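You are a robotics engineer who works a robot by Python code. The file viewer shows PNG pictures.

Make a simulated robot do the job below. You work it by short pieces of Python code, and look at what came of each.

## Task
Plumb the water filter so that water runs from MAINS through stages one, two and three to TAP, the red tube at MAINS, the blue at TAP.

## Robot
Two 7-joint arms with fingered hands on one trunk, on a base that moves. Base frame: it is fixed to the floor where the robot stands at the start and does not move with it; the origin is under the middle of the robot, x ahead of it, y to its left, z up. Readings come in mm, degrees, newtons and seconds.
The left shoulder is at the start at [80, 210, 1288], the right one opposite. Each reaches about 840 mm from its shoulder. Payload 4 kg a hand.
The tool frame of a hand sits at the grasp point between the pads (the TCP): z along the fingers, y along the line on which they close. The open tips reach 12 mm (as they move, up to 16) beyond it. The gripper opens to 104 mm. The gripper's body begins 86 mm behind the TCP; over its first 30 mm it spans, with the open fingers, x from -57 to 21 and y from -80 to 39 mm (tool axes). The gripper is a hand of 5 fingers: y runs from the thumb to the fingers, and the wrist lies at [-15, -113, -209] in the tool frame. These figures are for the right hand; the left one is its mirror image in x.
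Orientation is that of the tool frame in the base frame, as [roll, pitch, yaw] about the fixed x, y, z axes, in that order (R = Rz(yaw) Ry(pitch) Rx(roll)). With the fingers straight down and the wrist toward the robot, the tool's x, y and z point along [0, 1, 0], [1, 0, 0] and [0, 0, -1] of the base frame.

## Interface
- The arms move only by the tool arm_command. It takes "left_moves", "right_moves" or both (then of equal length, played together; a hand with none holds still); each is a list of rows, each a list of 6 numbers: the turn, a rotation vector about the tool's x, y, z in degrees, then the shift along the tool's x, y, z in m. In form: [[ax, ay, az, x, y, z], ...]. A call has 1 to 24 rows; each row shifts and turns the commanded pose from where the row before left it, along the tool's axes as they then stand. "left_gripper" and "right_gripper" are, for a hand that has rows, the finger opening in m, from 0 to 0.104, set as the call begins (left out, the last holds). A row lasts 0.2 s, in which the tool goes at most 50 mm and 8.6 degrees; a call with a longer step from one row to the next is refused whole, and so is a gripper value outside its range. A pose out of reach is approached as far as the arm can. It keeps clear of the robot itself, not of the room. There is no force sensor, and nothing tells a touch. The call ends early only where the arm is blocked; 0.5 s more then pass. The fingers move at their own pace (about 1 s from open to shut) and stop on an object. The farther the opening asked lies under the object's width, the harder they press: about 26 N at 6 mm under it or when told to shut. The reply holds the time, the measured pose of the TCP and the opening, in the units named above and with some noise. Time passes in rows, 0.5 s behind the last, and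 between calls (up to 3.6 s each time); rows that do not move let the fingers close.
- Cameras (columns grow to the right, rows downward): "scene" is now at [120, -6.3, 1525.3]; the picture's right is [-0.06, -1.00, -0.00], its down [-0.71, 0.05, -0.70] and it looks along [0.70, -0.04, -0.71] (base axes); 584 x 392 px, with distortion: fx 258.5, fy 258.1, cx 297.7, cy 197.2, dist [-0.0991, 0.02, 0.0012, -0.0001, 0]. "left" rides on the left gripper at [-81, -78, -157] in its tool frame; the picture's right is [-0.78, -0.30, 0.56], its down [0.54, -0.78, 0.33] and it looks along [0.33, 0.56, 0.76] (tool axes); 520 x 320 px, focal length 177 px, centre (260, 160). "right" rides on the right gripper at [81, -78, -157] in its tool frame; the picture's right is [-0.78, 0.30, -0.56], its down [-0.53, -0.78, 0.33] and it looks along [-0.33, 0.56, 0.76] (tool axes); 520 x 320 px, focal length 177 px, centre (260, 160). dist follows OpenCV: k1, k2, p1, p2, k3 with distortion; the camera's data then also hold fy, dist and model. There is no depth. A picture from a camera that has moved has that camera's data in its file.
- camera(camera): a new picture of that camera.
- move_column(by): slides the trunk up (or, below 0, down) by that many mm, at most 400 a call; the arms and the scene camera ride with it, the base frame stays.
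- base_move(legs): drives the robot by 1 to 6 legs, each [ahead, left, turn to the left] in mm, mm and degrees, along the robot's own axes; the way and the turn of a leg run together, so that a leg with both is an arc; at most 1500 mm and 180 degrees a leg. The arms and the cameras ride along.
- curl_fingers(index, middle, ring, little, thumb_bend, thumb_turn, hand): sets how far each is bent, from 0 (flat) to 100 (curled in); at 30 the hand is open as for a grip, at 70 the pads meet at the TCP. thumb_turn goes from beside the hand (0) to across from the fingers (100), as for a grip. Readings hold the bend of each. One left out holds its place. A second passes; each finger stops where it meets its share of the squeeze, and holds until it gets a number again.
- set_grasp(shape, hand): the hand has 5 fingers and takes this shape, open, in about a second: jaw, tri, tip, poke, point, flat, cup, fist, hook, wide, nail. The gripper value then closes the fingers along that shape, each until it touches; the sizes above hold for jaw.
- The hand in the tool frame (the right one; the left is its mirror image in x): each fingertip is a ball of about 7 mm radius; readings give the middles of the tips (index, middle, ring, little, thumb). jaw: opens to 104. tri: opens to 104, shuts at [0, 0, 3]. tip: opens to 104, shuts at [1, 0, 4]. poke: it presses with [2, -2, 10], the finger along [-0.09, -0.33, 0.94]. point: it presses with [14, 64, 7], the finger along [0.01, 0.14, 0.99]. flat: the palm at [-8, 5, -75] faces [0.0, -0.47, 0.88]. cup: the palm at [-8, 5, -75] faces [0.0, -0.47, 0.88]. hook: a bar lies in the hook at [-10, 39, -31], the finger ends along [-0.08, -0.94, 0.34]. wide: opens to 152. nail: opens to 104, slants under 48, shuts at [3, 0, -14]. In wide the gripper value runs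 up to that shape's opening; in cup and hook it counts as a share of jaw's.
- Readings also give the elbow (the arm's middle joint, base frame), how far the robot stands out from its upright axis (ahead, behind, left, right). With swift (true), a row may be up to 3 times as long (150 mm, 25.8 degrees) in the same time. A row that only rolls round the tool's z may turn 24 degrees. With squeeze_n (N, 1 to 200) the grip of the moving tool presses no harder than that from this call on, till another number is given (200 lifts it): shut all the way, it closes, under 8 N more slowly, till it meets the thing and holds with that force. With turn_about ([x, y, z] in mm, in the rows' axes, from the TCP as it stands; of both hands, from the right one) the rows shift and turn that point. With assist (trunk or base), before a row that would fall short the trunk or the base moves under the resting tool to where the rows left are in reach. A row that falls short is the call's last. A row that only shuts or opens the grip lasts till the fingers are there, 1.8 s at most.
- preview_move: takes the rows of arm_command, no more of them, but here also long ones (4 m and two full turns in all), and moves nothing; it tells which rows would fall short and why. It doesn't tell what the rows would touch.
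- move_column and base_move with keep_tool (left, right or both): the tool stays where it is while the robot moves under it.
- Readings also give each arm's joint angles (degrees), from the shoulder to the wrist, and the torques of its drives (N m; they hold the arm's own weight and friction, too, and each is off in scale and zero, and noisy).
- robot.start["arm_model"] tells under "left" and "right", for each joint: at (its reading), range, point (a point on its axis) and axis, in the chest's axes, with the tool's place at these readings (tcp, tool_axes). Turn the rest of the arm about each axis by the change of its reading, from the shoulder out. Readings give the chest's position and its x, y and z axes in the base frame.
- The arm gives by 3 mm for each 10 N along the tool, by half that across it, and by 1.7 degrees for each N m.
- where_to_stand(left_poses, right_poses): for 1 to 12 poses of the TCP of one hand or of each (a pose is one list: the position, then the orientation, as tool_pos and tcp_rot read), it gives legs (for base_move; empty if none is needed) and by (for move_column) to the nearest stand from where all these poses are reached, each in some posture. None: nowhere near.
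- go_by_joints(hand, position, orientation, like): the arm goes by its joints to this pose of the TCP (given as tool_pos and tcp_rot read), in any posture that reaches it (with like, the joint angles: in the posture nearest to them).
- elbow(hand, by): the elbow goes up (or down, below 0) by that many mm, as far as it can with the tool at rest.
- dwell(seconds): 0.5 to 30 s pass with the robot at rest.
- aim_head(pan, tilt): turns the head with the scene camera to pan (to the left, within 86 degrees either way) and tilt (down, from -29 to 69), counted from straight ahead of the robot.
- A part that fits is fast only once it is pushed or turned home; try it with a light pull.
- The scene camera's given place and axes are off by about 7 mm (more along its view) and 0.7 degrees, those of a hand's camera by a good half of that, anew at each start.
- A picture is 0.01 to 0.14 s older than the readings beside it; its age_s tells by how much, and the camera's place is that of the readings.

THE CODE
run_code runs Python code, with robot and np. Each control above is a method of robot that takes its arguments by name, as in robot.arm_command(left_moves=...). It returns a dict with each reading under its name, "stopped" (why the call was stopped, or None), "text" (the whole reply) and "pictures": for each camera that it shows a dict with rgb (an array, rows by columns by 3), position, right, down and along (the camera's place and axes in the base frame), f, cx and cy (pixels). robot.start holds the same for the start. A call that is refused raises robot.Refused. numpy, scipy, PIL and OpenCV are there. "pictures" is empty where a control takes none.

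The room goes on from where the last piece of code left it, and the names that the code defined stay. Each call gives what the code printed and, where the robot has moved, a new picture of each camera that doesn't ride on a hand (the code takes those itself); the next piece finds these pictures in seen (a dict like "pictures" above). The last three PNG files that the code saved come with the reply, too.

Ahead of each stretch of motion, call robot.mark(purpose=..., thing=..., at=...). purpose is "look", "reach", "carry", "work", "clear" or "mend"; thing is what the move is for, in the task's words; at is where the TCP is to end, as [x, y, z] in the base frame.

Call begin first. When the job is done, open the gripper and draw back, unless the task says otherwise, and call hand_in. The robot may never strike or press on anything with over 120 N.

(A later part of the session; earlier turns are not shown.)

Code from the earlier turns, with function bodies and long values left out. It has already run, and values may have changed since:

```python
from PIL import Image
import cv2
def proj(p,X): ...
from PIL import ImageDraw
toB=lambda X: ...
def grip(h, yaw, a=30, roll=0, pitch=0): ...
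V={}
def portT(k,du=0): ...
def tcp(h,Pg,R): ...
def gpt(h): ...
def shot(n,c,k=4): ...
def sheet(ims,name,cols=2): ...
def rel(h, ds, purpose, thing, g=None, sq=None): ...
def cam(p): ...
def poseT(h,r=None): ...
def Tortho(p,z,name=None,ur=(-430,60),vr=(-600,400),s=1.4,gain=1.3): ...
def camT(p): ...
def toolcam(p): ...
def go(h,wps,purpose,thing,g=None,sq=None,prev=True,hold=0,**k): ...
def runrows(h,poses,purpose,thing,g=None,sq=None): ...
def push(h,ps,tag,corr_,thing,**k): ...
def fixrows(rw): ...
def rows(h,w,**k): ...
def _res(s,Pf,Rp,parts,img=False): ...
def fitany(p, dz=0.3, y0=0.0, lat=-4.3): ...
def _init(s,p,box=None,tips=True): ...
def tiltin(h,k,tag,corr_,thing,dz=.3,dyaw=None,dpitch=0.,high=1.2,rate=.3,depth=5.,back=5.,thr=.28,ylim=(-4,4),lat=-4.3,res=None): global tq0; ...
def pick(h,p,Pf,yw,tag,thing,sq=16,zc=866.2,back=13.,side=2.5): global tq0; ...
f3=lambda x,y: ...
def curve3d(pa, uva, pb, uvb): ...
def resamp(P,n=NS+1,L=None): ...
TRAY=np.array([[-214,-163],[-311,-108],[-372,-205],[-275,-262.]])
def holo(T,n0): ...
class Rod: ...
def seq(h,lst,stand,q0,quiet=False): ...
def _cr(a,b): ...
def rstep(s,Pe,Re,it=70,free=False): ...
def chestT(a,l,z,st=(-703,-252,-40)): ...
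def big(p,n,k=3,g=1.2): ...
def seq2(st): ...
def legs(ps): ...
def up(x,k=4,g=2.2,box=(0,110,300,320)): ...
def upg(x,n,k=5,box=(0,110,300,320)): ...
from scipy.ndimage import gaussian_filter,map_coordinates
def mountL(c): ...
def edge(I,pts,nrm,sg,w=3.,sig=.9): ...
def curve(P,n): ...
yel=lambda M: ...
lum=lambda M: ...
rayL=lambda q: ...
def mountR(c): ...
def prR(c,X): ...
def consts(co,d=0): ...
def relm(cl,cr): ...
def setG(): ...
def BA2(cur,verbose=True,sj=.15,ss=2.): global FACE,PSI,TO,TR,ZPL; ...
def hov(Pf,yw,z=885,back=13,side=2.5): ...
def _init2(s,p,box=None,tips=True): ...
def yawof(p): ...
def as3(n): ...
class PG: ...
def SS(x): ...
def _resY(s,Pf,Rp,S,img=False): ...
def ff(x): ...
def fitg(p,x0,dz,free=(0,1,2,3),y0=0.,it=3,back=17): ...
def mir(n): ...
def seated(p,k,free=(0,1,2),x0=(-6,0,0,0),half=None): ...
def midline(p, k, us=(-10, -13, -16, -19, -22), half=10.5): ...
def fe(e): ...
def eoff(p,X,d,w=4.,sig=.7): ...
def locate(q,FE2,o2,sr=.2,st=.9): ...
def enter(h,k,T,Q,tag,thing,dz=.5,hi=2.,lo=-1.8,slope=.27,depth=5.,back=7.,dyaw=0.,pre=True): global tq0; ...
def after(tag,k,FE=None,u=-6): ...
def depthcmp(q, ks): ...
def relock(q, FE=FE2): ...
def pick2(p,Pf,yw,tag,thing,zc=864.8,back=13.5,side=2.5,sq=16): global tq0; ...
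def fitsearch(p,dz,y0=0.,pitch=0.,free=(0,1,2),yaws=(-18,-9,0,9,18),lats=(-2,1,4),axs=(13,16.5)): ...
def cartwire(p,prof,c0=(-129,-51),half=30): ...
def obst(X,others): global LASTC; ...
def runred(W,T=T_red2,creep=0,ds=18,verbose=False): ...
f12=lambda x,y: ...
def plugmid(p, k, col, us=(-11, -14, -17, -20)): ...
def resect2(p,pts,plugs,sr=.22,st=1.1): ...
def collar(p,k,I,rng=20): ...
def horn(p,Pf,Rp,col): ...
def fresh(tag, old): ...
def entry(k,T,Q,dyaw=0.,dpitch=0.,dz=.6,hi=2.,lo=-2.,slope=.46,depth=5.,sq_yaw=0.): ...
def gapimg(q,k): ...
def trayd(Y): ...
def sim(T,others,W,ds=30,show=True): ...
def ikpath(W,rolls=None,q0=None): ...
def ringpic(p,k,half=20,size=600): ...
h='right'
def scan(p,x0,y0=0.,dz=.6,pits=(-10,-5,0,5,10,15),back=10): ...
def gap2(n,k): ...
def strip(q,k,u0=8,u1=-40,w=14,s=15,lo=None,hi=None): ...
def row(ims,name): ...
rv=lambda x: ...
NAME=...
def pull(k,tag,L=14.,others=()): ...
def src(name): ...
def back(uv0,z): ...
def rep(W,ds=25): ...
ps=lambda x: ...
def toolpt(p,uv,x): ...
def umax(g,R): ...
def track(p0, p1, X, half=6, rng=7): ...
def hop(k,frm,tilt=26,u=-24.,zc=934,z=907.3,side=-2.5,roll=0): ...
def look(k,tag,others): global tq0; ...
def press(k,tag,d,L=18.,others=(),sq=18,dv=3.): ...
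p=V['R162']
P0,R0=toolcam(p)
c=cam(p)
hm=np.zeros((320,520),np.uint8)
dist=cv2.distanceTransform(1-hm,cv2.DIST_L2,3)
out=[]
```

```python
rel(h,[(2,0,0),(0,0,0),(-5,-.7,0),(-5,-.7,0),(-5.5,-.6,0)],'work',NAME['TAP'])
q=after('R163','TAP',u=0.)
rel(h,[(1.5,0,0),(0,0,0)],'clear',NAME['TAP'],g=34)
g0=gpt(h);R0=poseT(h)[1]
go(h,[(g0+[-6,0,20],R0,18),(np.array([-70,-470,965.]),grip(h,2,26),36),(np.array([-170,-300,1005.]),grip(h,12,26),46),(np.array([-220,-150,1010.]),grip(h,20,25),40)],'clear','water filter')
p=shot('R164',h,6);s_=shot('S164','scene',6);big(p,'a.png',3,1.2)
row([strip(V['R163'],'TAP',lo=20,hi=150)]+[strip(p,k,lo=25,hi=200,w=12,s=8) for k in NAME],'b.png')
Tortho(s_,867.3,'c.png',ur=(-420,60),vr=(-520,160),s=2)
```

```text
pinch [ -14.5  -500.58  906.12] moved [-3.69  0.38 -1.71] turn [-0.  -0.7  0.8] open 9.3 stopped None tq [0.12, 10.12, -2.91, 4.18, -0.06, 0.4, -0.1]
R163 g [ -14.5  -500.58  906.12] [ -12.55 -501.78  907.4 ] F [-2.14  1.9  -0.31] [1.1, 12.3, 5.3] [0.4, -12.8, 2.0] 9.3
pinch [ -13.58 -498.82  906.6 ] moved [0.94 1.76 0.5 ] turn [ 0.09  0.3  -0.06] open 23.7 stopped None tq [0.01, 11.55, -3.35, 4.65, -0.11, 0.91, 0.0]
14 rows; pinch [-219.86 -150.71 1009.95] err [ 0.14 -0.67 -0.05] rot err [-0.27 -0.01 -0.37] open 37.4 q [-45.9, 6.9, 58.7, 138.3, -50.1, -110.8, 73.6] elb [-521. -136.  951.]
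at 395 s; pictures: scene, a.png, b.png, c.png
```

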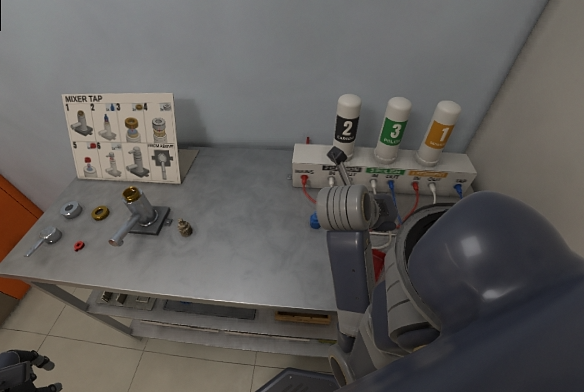

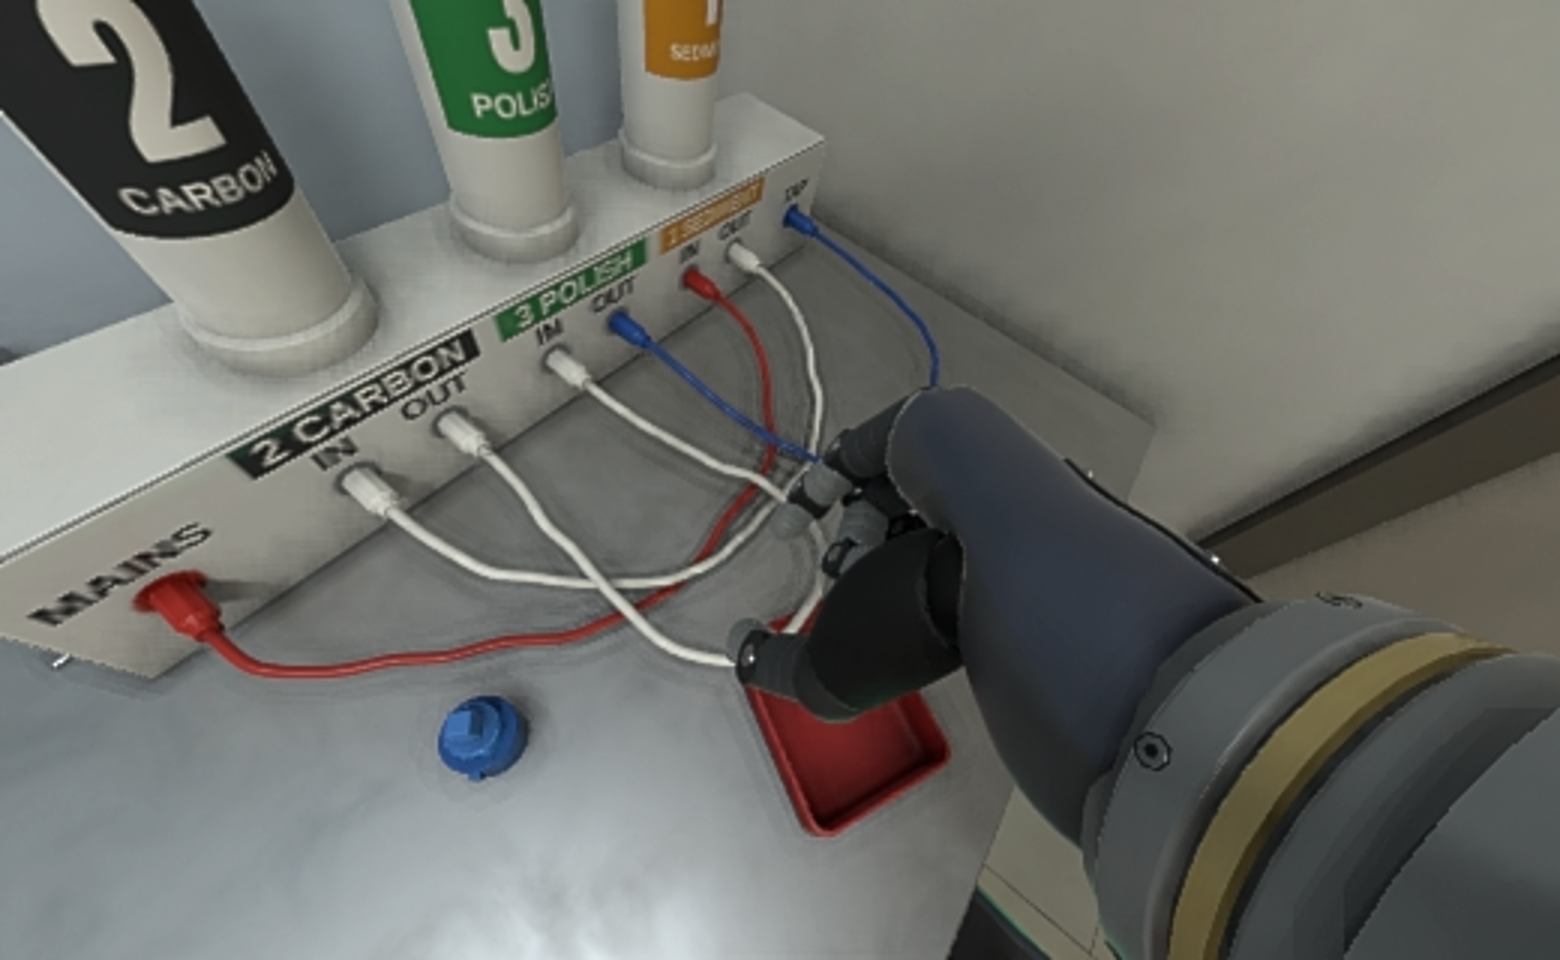

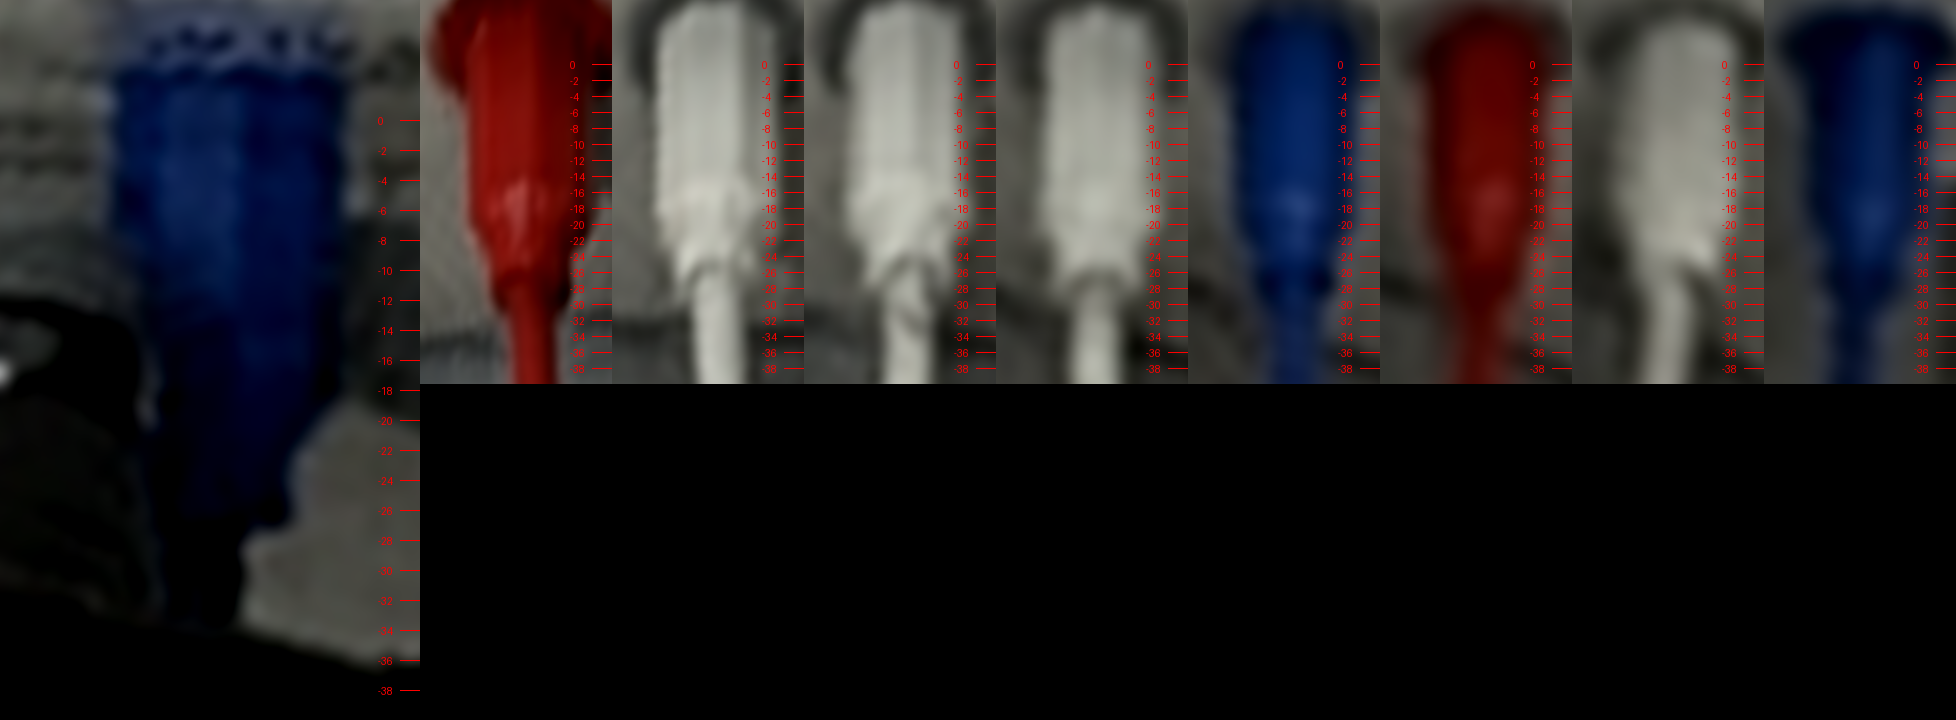

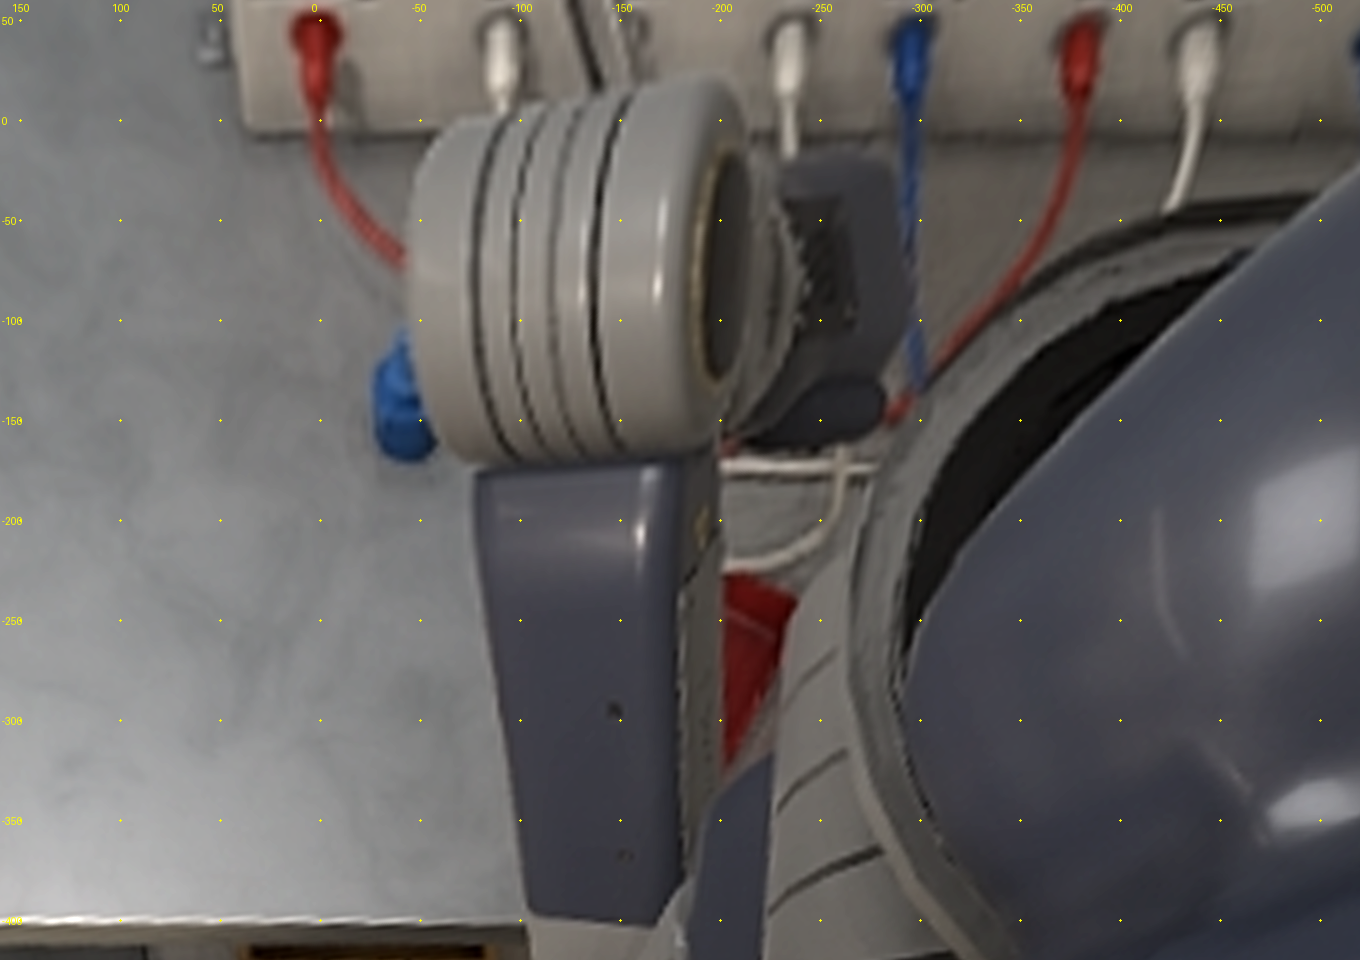

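```python
L=[]
for n,q_ in V.items():
    try:
        c=cam(q_);o=camT(q_)[0];X=np.array([-140.,-47,895]);uv=proj(c,toB(X));H,W=q_['rgb'].shape[:2]
        if not(15<uv[0]<W-15 and 10<uv[1]<H-10) or (toB(X)-np.array(c['position']))@np.array(c['along'])<0: continue
        a=q_['rgb'][max(0,int(uv[1])-25):int(uv[1])+25,max(0,int(uv[0])-25):int(uv[0])+25].astype(float);nb=((a[...,2]>a[...,0]*1.7+10)&(a[...,1]>a[...,0]*1.2)).sum()
        if nb>60: L.append((n,int(nb),np.round(o)))
    except Exception as e: pass
for l in L: print(l)
```

```text
('S0', 87, array([-912.,  324., 1530.]))
('L0', 274, array([-540.,  298., 1283.]))
('R0', 150, array([-765.,  163., 1204.]))
('S1', 153, array([-601., -276., 1530.]))
('L1', 210, array([-231., -327., 1282.]))
('S2', 169, array([-602., -276., 1494.]))
('L2', 259, array([-232., -326., 1245.]))
('S3', 84, array([-602., -276., 1493.]))
('S4', 79, array([-602., -275., 1493.]))
('S7', 167, array([-601., -276., 1492.]))
('S8', 166, array([-602., -277., 1493.]))
('S11', 167, array([-604., -275., 1493.]))
('S12', 166, array([-603., -276., 1492.]))
('S13', 167, array([-603., -276., 1492.]))
('S18', 161, array([-603., -276., 1491.]))
('S19', 150, array([-604., -285., 1489.]))
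('S20', 154, array([-605., -285., 1489.]))
('L22', 215, array([ -45., -491., 1092.]))
('L23', 215, array([ -44., -493., 1092.]))
('L24', 205, array([ -21., -489., 1091.]))
('L25', 206, array([ -11., -487., 1092.]))
('L26', 207, array([  -0., -490., 1092.]))
('L27', 204, array([  -0., -490., 1092.]))
('S27', 112, array([-610., -284., 1489.]))
('La', 212, array([  -5., -488., 1093.]))
('Lb', 208, array([ -25., -487., 1092.]))
('S28', 149, array([-607., -283., 1488.]))
('L31', 250, array([ -45., -434., 1089.]))
('S31', 153, array([-607., -284., 1490.]))
('L32', 237, array([ -25., -436., 1094.]))
('S32', 152, array([-606., -284., 1490.]))
('L33', 240, array([ -25., -435., 1093.]))
('L41', 184, array([  18., -437., 1079.]))
('L42', 182, array([  16., -437., 1079.]))
('L43', 179, array([  17., -437., 1079.]))
('L44', 250, array([  16., -437., 1039.]))
('L45', 171, array([  16., -443., 1072.]))
('L46', 174, array([  16., -443., 1072.]))
('L46b', 164, array([  30., -442., 1076.]))
('L47', 204, array([  -1., -440., 1087.]))
('L48', 191, array([   3., -444., 1086.]))
('L49', 195, array([   4., -444., 1086.]))
('L50', 196, array([  -1., -443., 1086.]))
('L51', 854, array([-422.,   50., 1060.]))
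('L52', 799, array([-416.,   54., 1039.]))
('L53', 796, array([-416.,   54., 1039.]))
('L55', 311, array([ -18., -306., 1069.]))
('L55x', 311, array([ -17., -307., 1070.]))
('L56', 312, array([ -18., -307., 1070.]))
('L57', 72, array([   0., -311., 1085.]))
('L58', 69, array([   3., -310., 1086.]))
('L59', 76, array([  -2., -311., 1085.]))
('L62', 401, array([  10., -310., 1092.]))
('L62b', 389, array([  17., -309., 1098.]))
('L63', 439, array([  -2., -310., 1105.]))
('L64', 438, array([   1., -310., 1105.]))
('L65', 432, array([   1., -311., 1106.]))
('L66', 439, array([  -3., -311., 1105.]))
('L67', 380, array([-321., -280., 1138.]))
('L68', 378, array([-321., -280., 1138.]))
('S69', 140, array([-604.,  -29., 1489.]))
('R86', 105, array([-148.,  167., 1056.]))
('S86', 120, array([-603.,  -28., 1488.]))
('R88', 73, array([-148.,  166., 1040.]))
('R89', 70, array([-148.,  166., 1040.]))
('S90', 127, array([-603.,  -28., 1488.]))
('S91', 124, array([-603.,  -28., 1488.]))
('S96', 126, array([-601.,  -28., 1488.]))
('S97', 132, array([-604.,  -29., 1489.]))
('R100', 497, array([ -56.,  -74., 1180.]))
('S122', 123, array([-601.,  -28., 1489.]))
('R126', 1043, array([  -4.,  -12., 1089.]))
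('R127', 1016, array([  -4.,  -13., 1089.]))
('R128', 987, array([  -3.,  -13., 1088.]))
('S128', 126, array([-603.,  -28., 1489.]))
('R129', 922, array([-127.,   73., 1090.]))
('R130', 1466, array([ -53.,   34., 1042.]))
('R131', 1388, array([ -64.,   44., 1063.]))
('R132', 756, array([-100.,   73., 1112.]))
('R133', 1251, array([ -63.,   59., 1059.]))
('R134', 1342, array([ -67.,   58., 1040.]))
('R135', 1339, array([ -67.,   58., 1040.]))
('R136', 1065, array([   5.,  -11., 1088.]))
('R137', 1068, array([   5.,  -11., 1088.]))
('R138', 1020, array([  20.,  -12., 1086.]))
('R139', 939, array([  27.,  -11., 1090.]))
('R140', 849, array([  38.,  -10., 1090.]))
('R141', 674, array([ -19.,   -6., 1093.]))
('R142', 529, array([  -6.,   -9., 1092.]))
('R143', 498, array([  -2.,  -10., 1091.]))
('R144', 525, array([ -10.,   -7., 1092.]))
('R164', 558, array([-242.,  -71., 1195.]))
('S164', 91, array([-604.,  -29., 1489.]))
at 395 s; pictures: none, as the robot has not moved
```

```python
def orth(n,z,c0=(-142,-46),r=48,S=480,gain=1.5):
    q_=V[n];c=cam(q_);uu,vv=np.meshgrid(np.linspace(c0[0]+r,c0[0]-r,S),np.linspace(c0[1]+r,c0[1]-r,S),indexing='ij');uv=proj(c,toB(np.c_[uu.ravel(),vv.ravel(),np.full(S*S,z)]))
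    I=np.stack([map_coordinates(q_['rgb'][...,i].astype(float),[uv[:,1],uv[:,0]],order=3,mode='constant') for i in range(3)],-1).reshape(S,S,3)
    im=Image.fromarray(np.clip(I*gain,0,255).astype(np.uint8));d=ImageDraw.Draw(im);d.text((3,3),'%s z%d cam %s'%(n,z,np.round(camT(q_)[0])),fill=(255,255,0));d.ellipse([S/2-2,S/2-2,S/2+2,S/2+2],fill=(255,0,0));return im
sheet([orth(n,919.5) for n in('L2','L51','L64','L67','R100','R129','R136','R164')],'a.png',4)
sheet([orth(n,884) for n in('L2','L51','L64','L67','R100','R129','R136','R164')],'b.png',4)
ims=[]
for n in('L2','L1','R164'):
    im=orth(n,890,c0=(-293,-185),r=130,S=600,gain=1.3);d=ImageDraw.Draw(im);d.polygon([((-185+130-v)*600/260,(-293+130-u)*600/260) for u,v in TRAY],outline=(0,255,0));ims.append(im)
sheet(ims,'c.png',3)
```

```text
at 395 s; pictures: a.png, b.png, c.png
```

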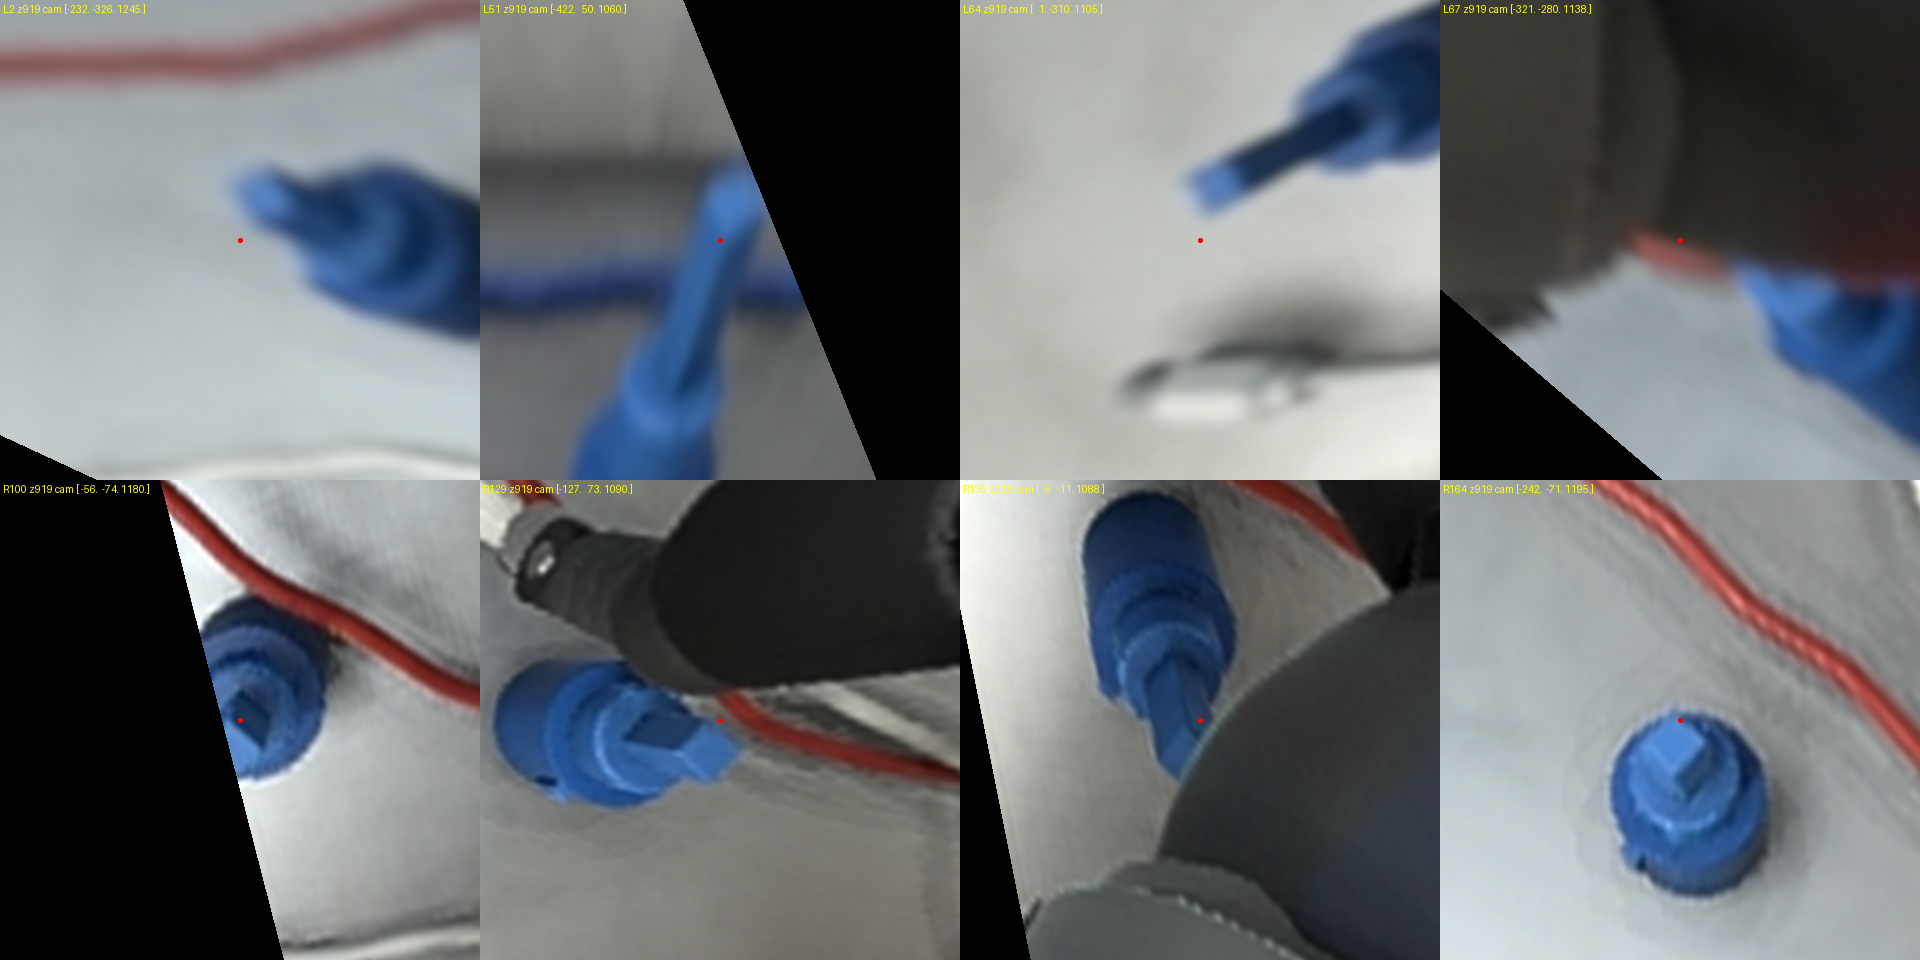

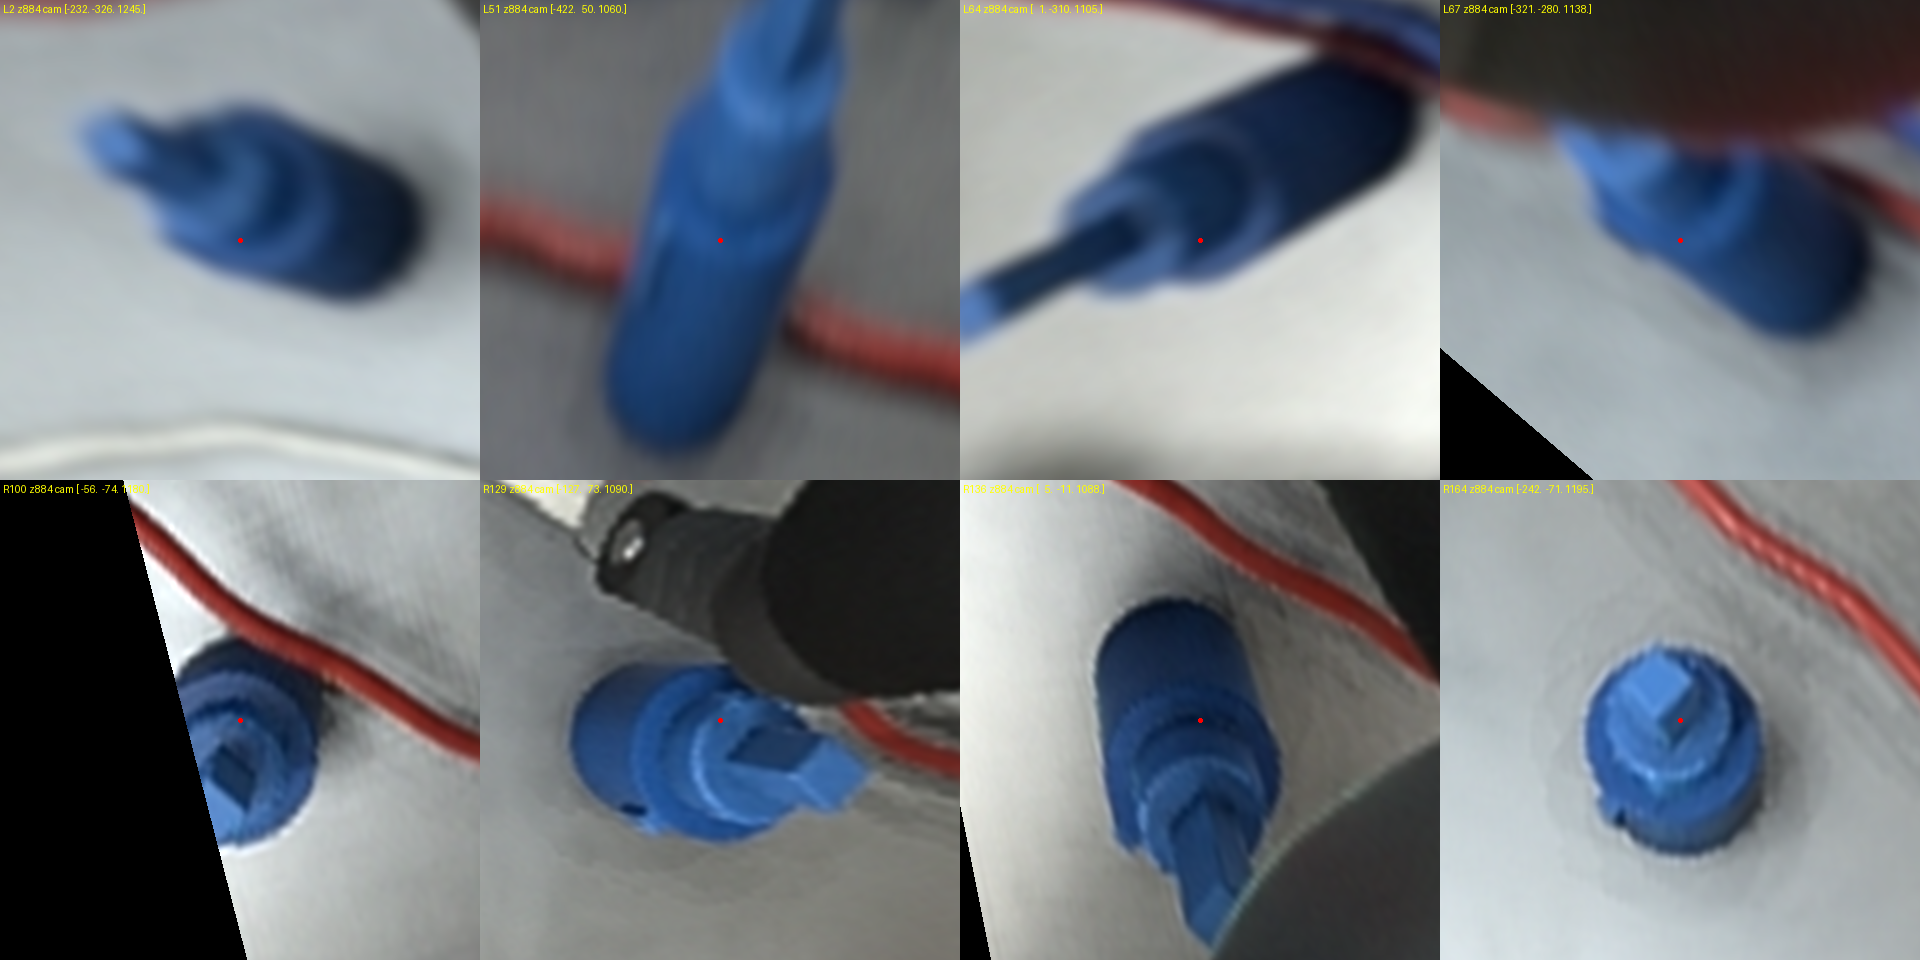

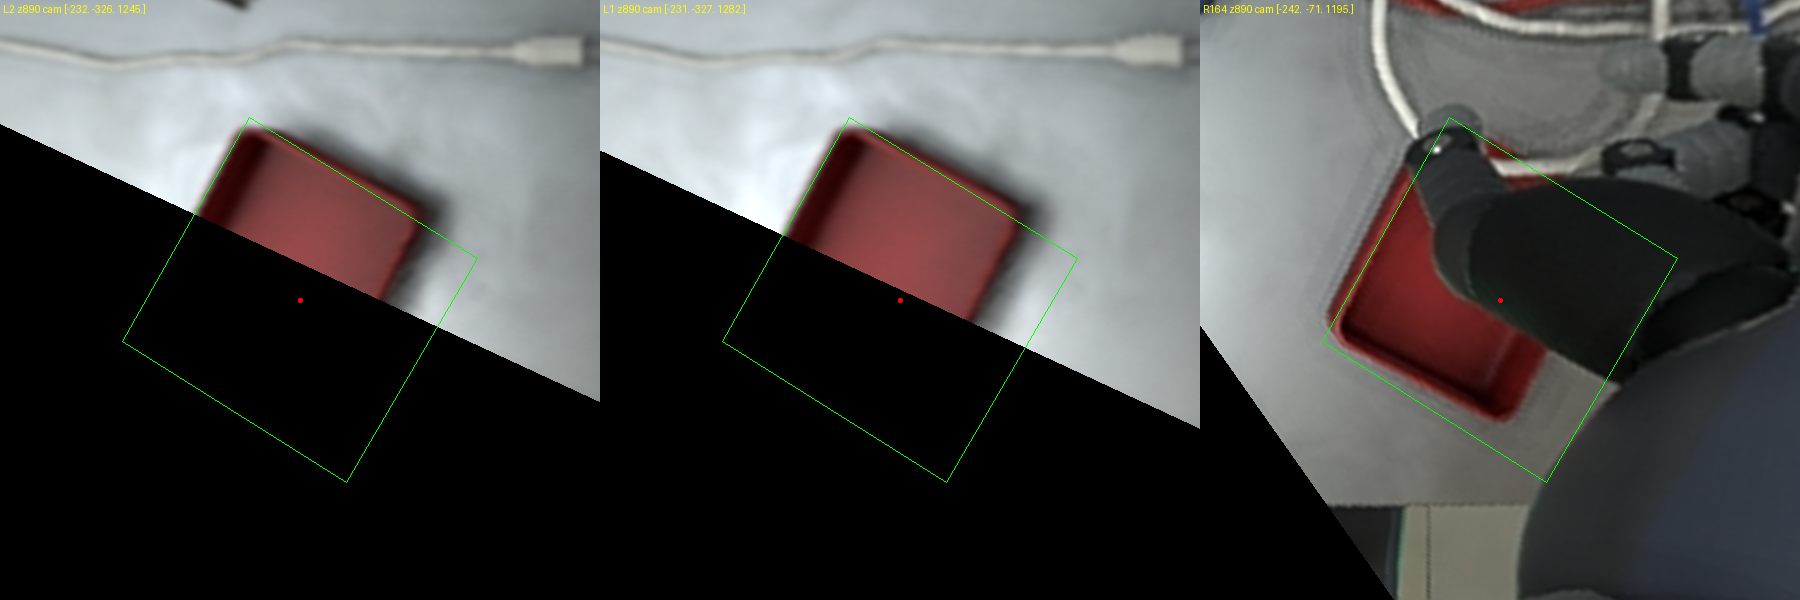

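Request:
hand_in()

```text
Handed in.
```

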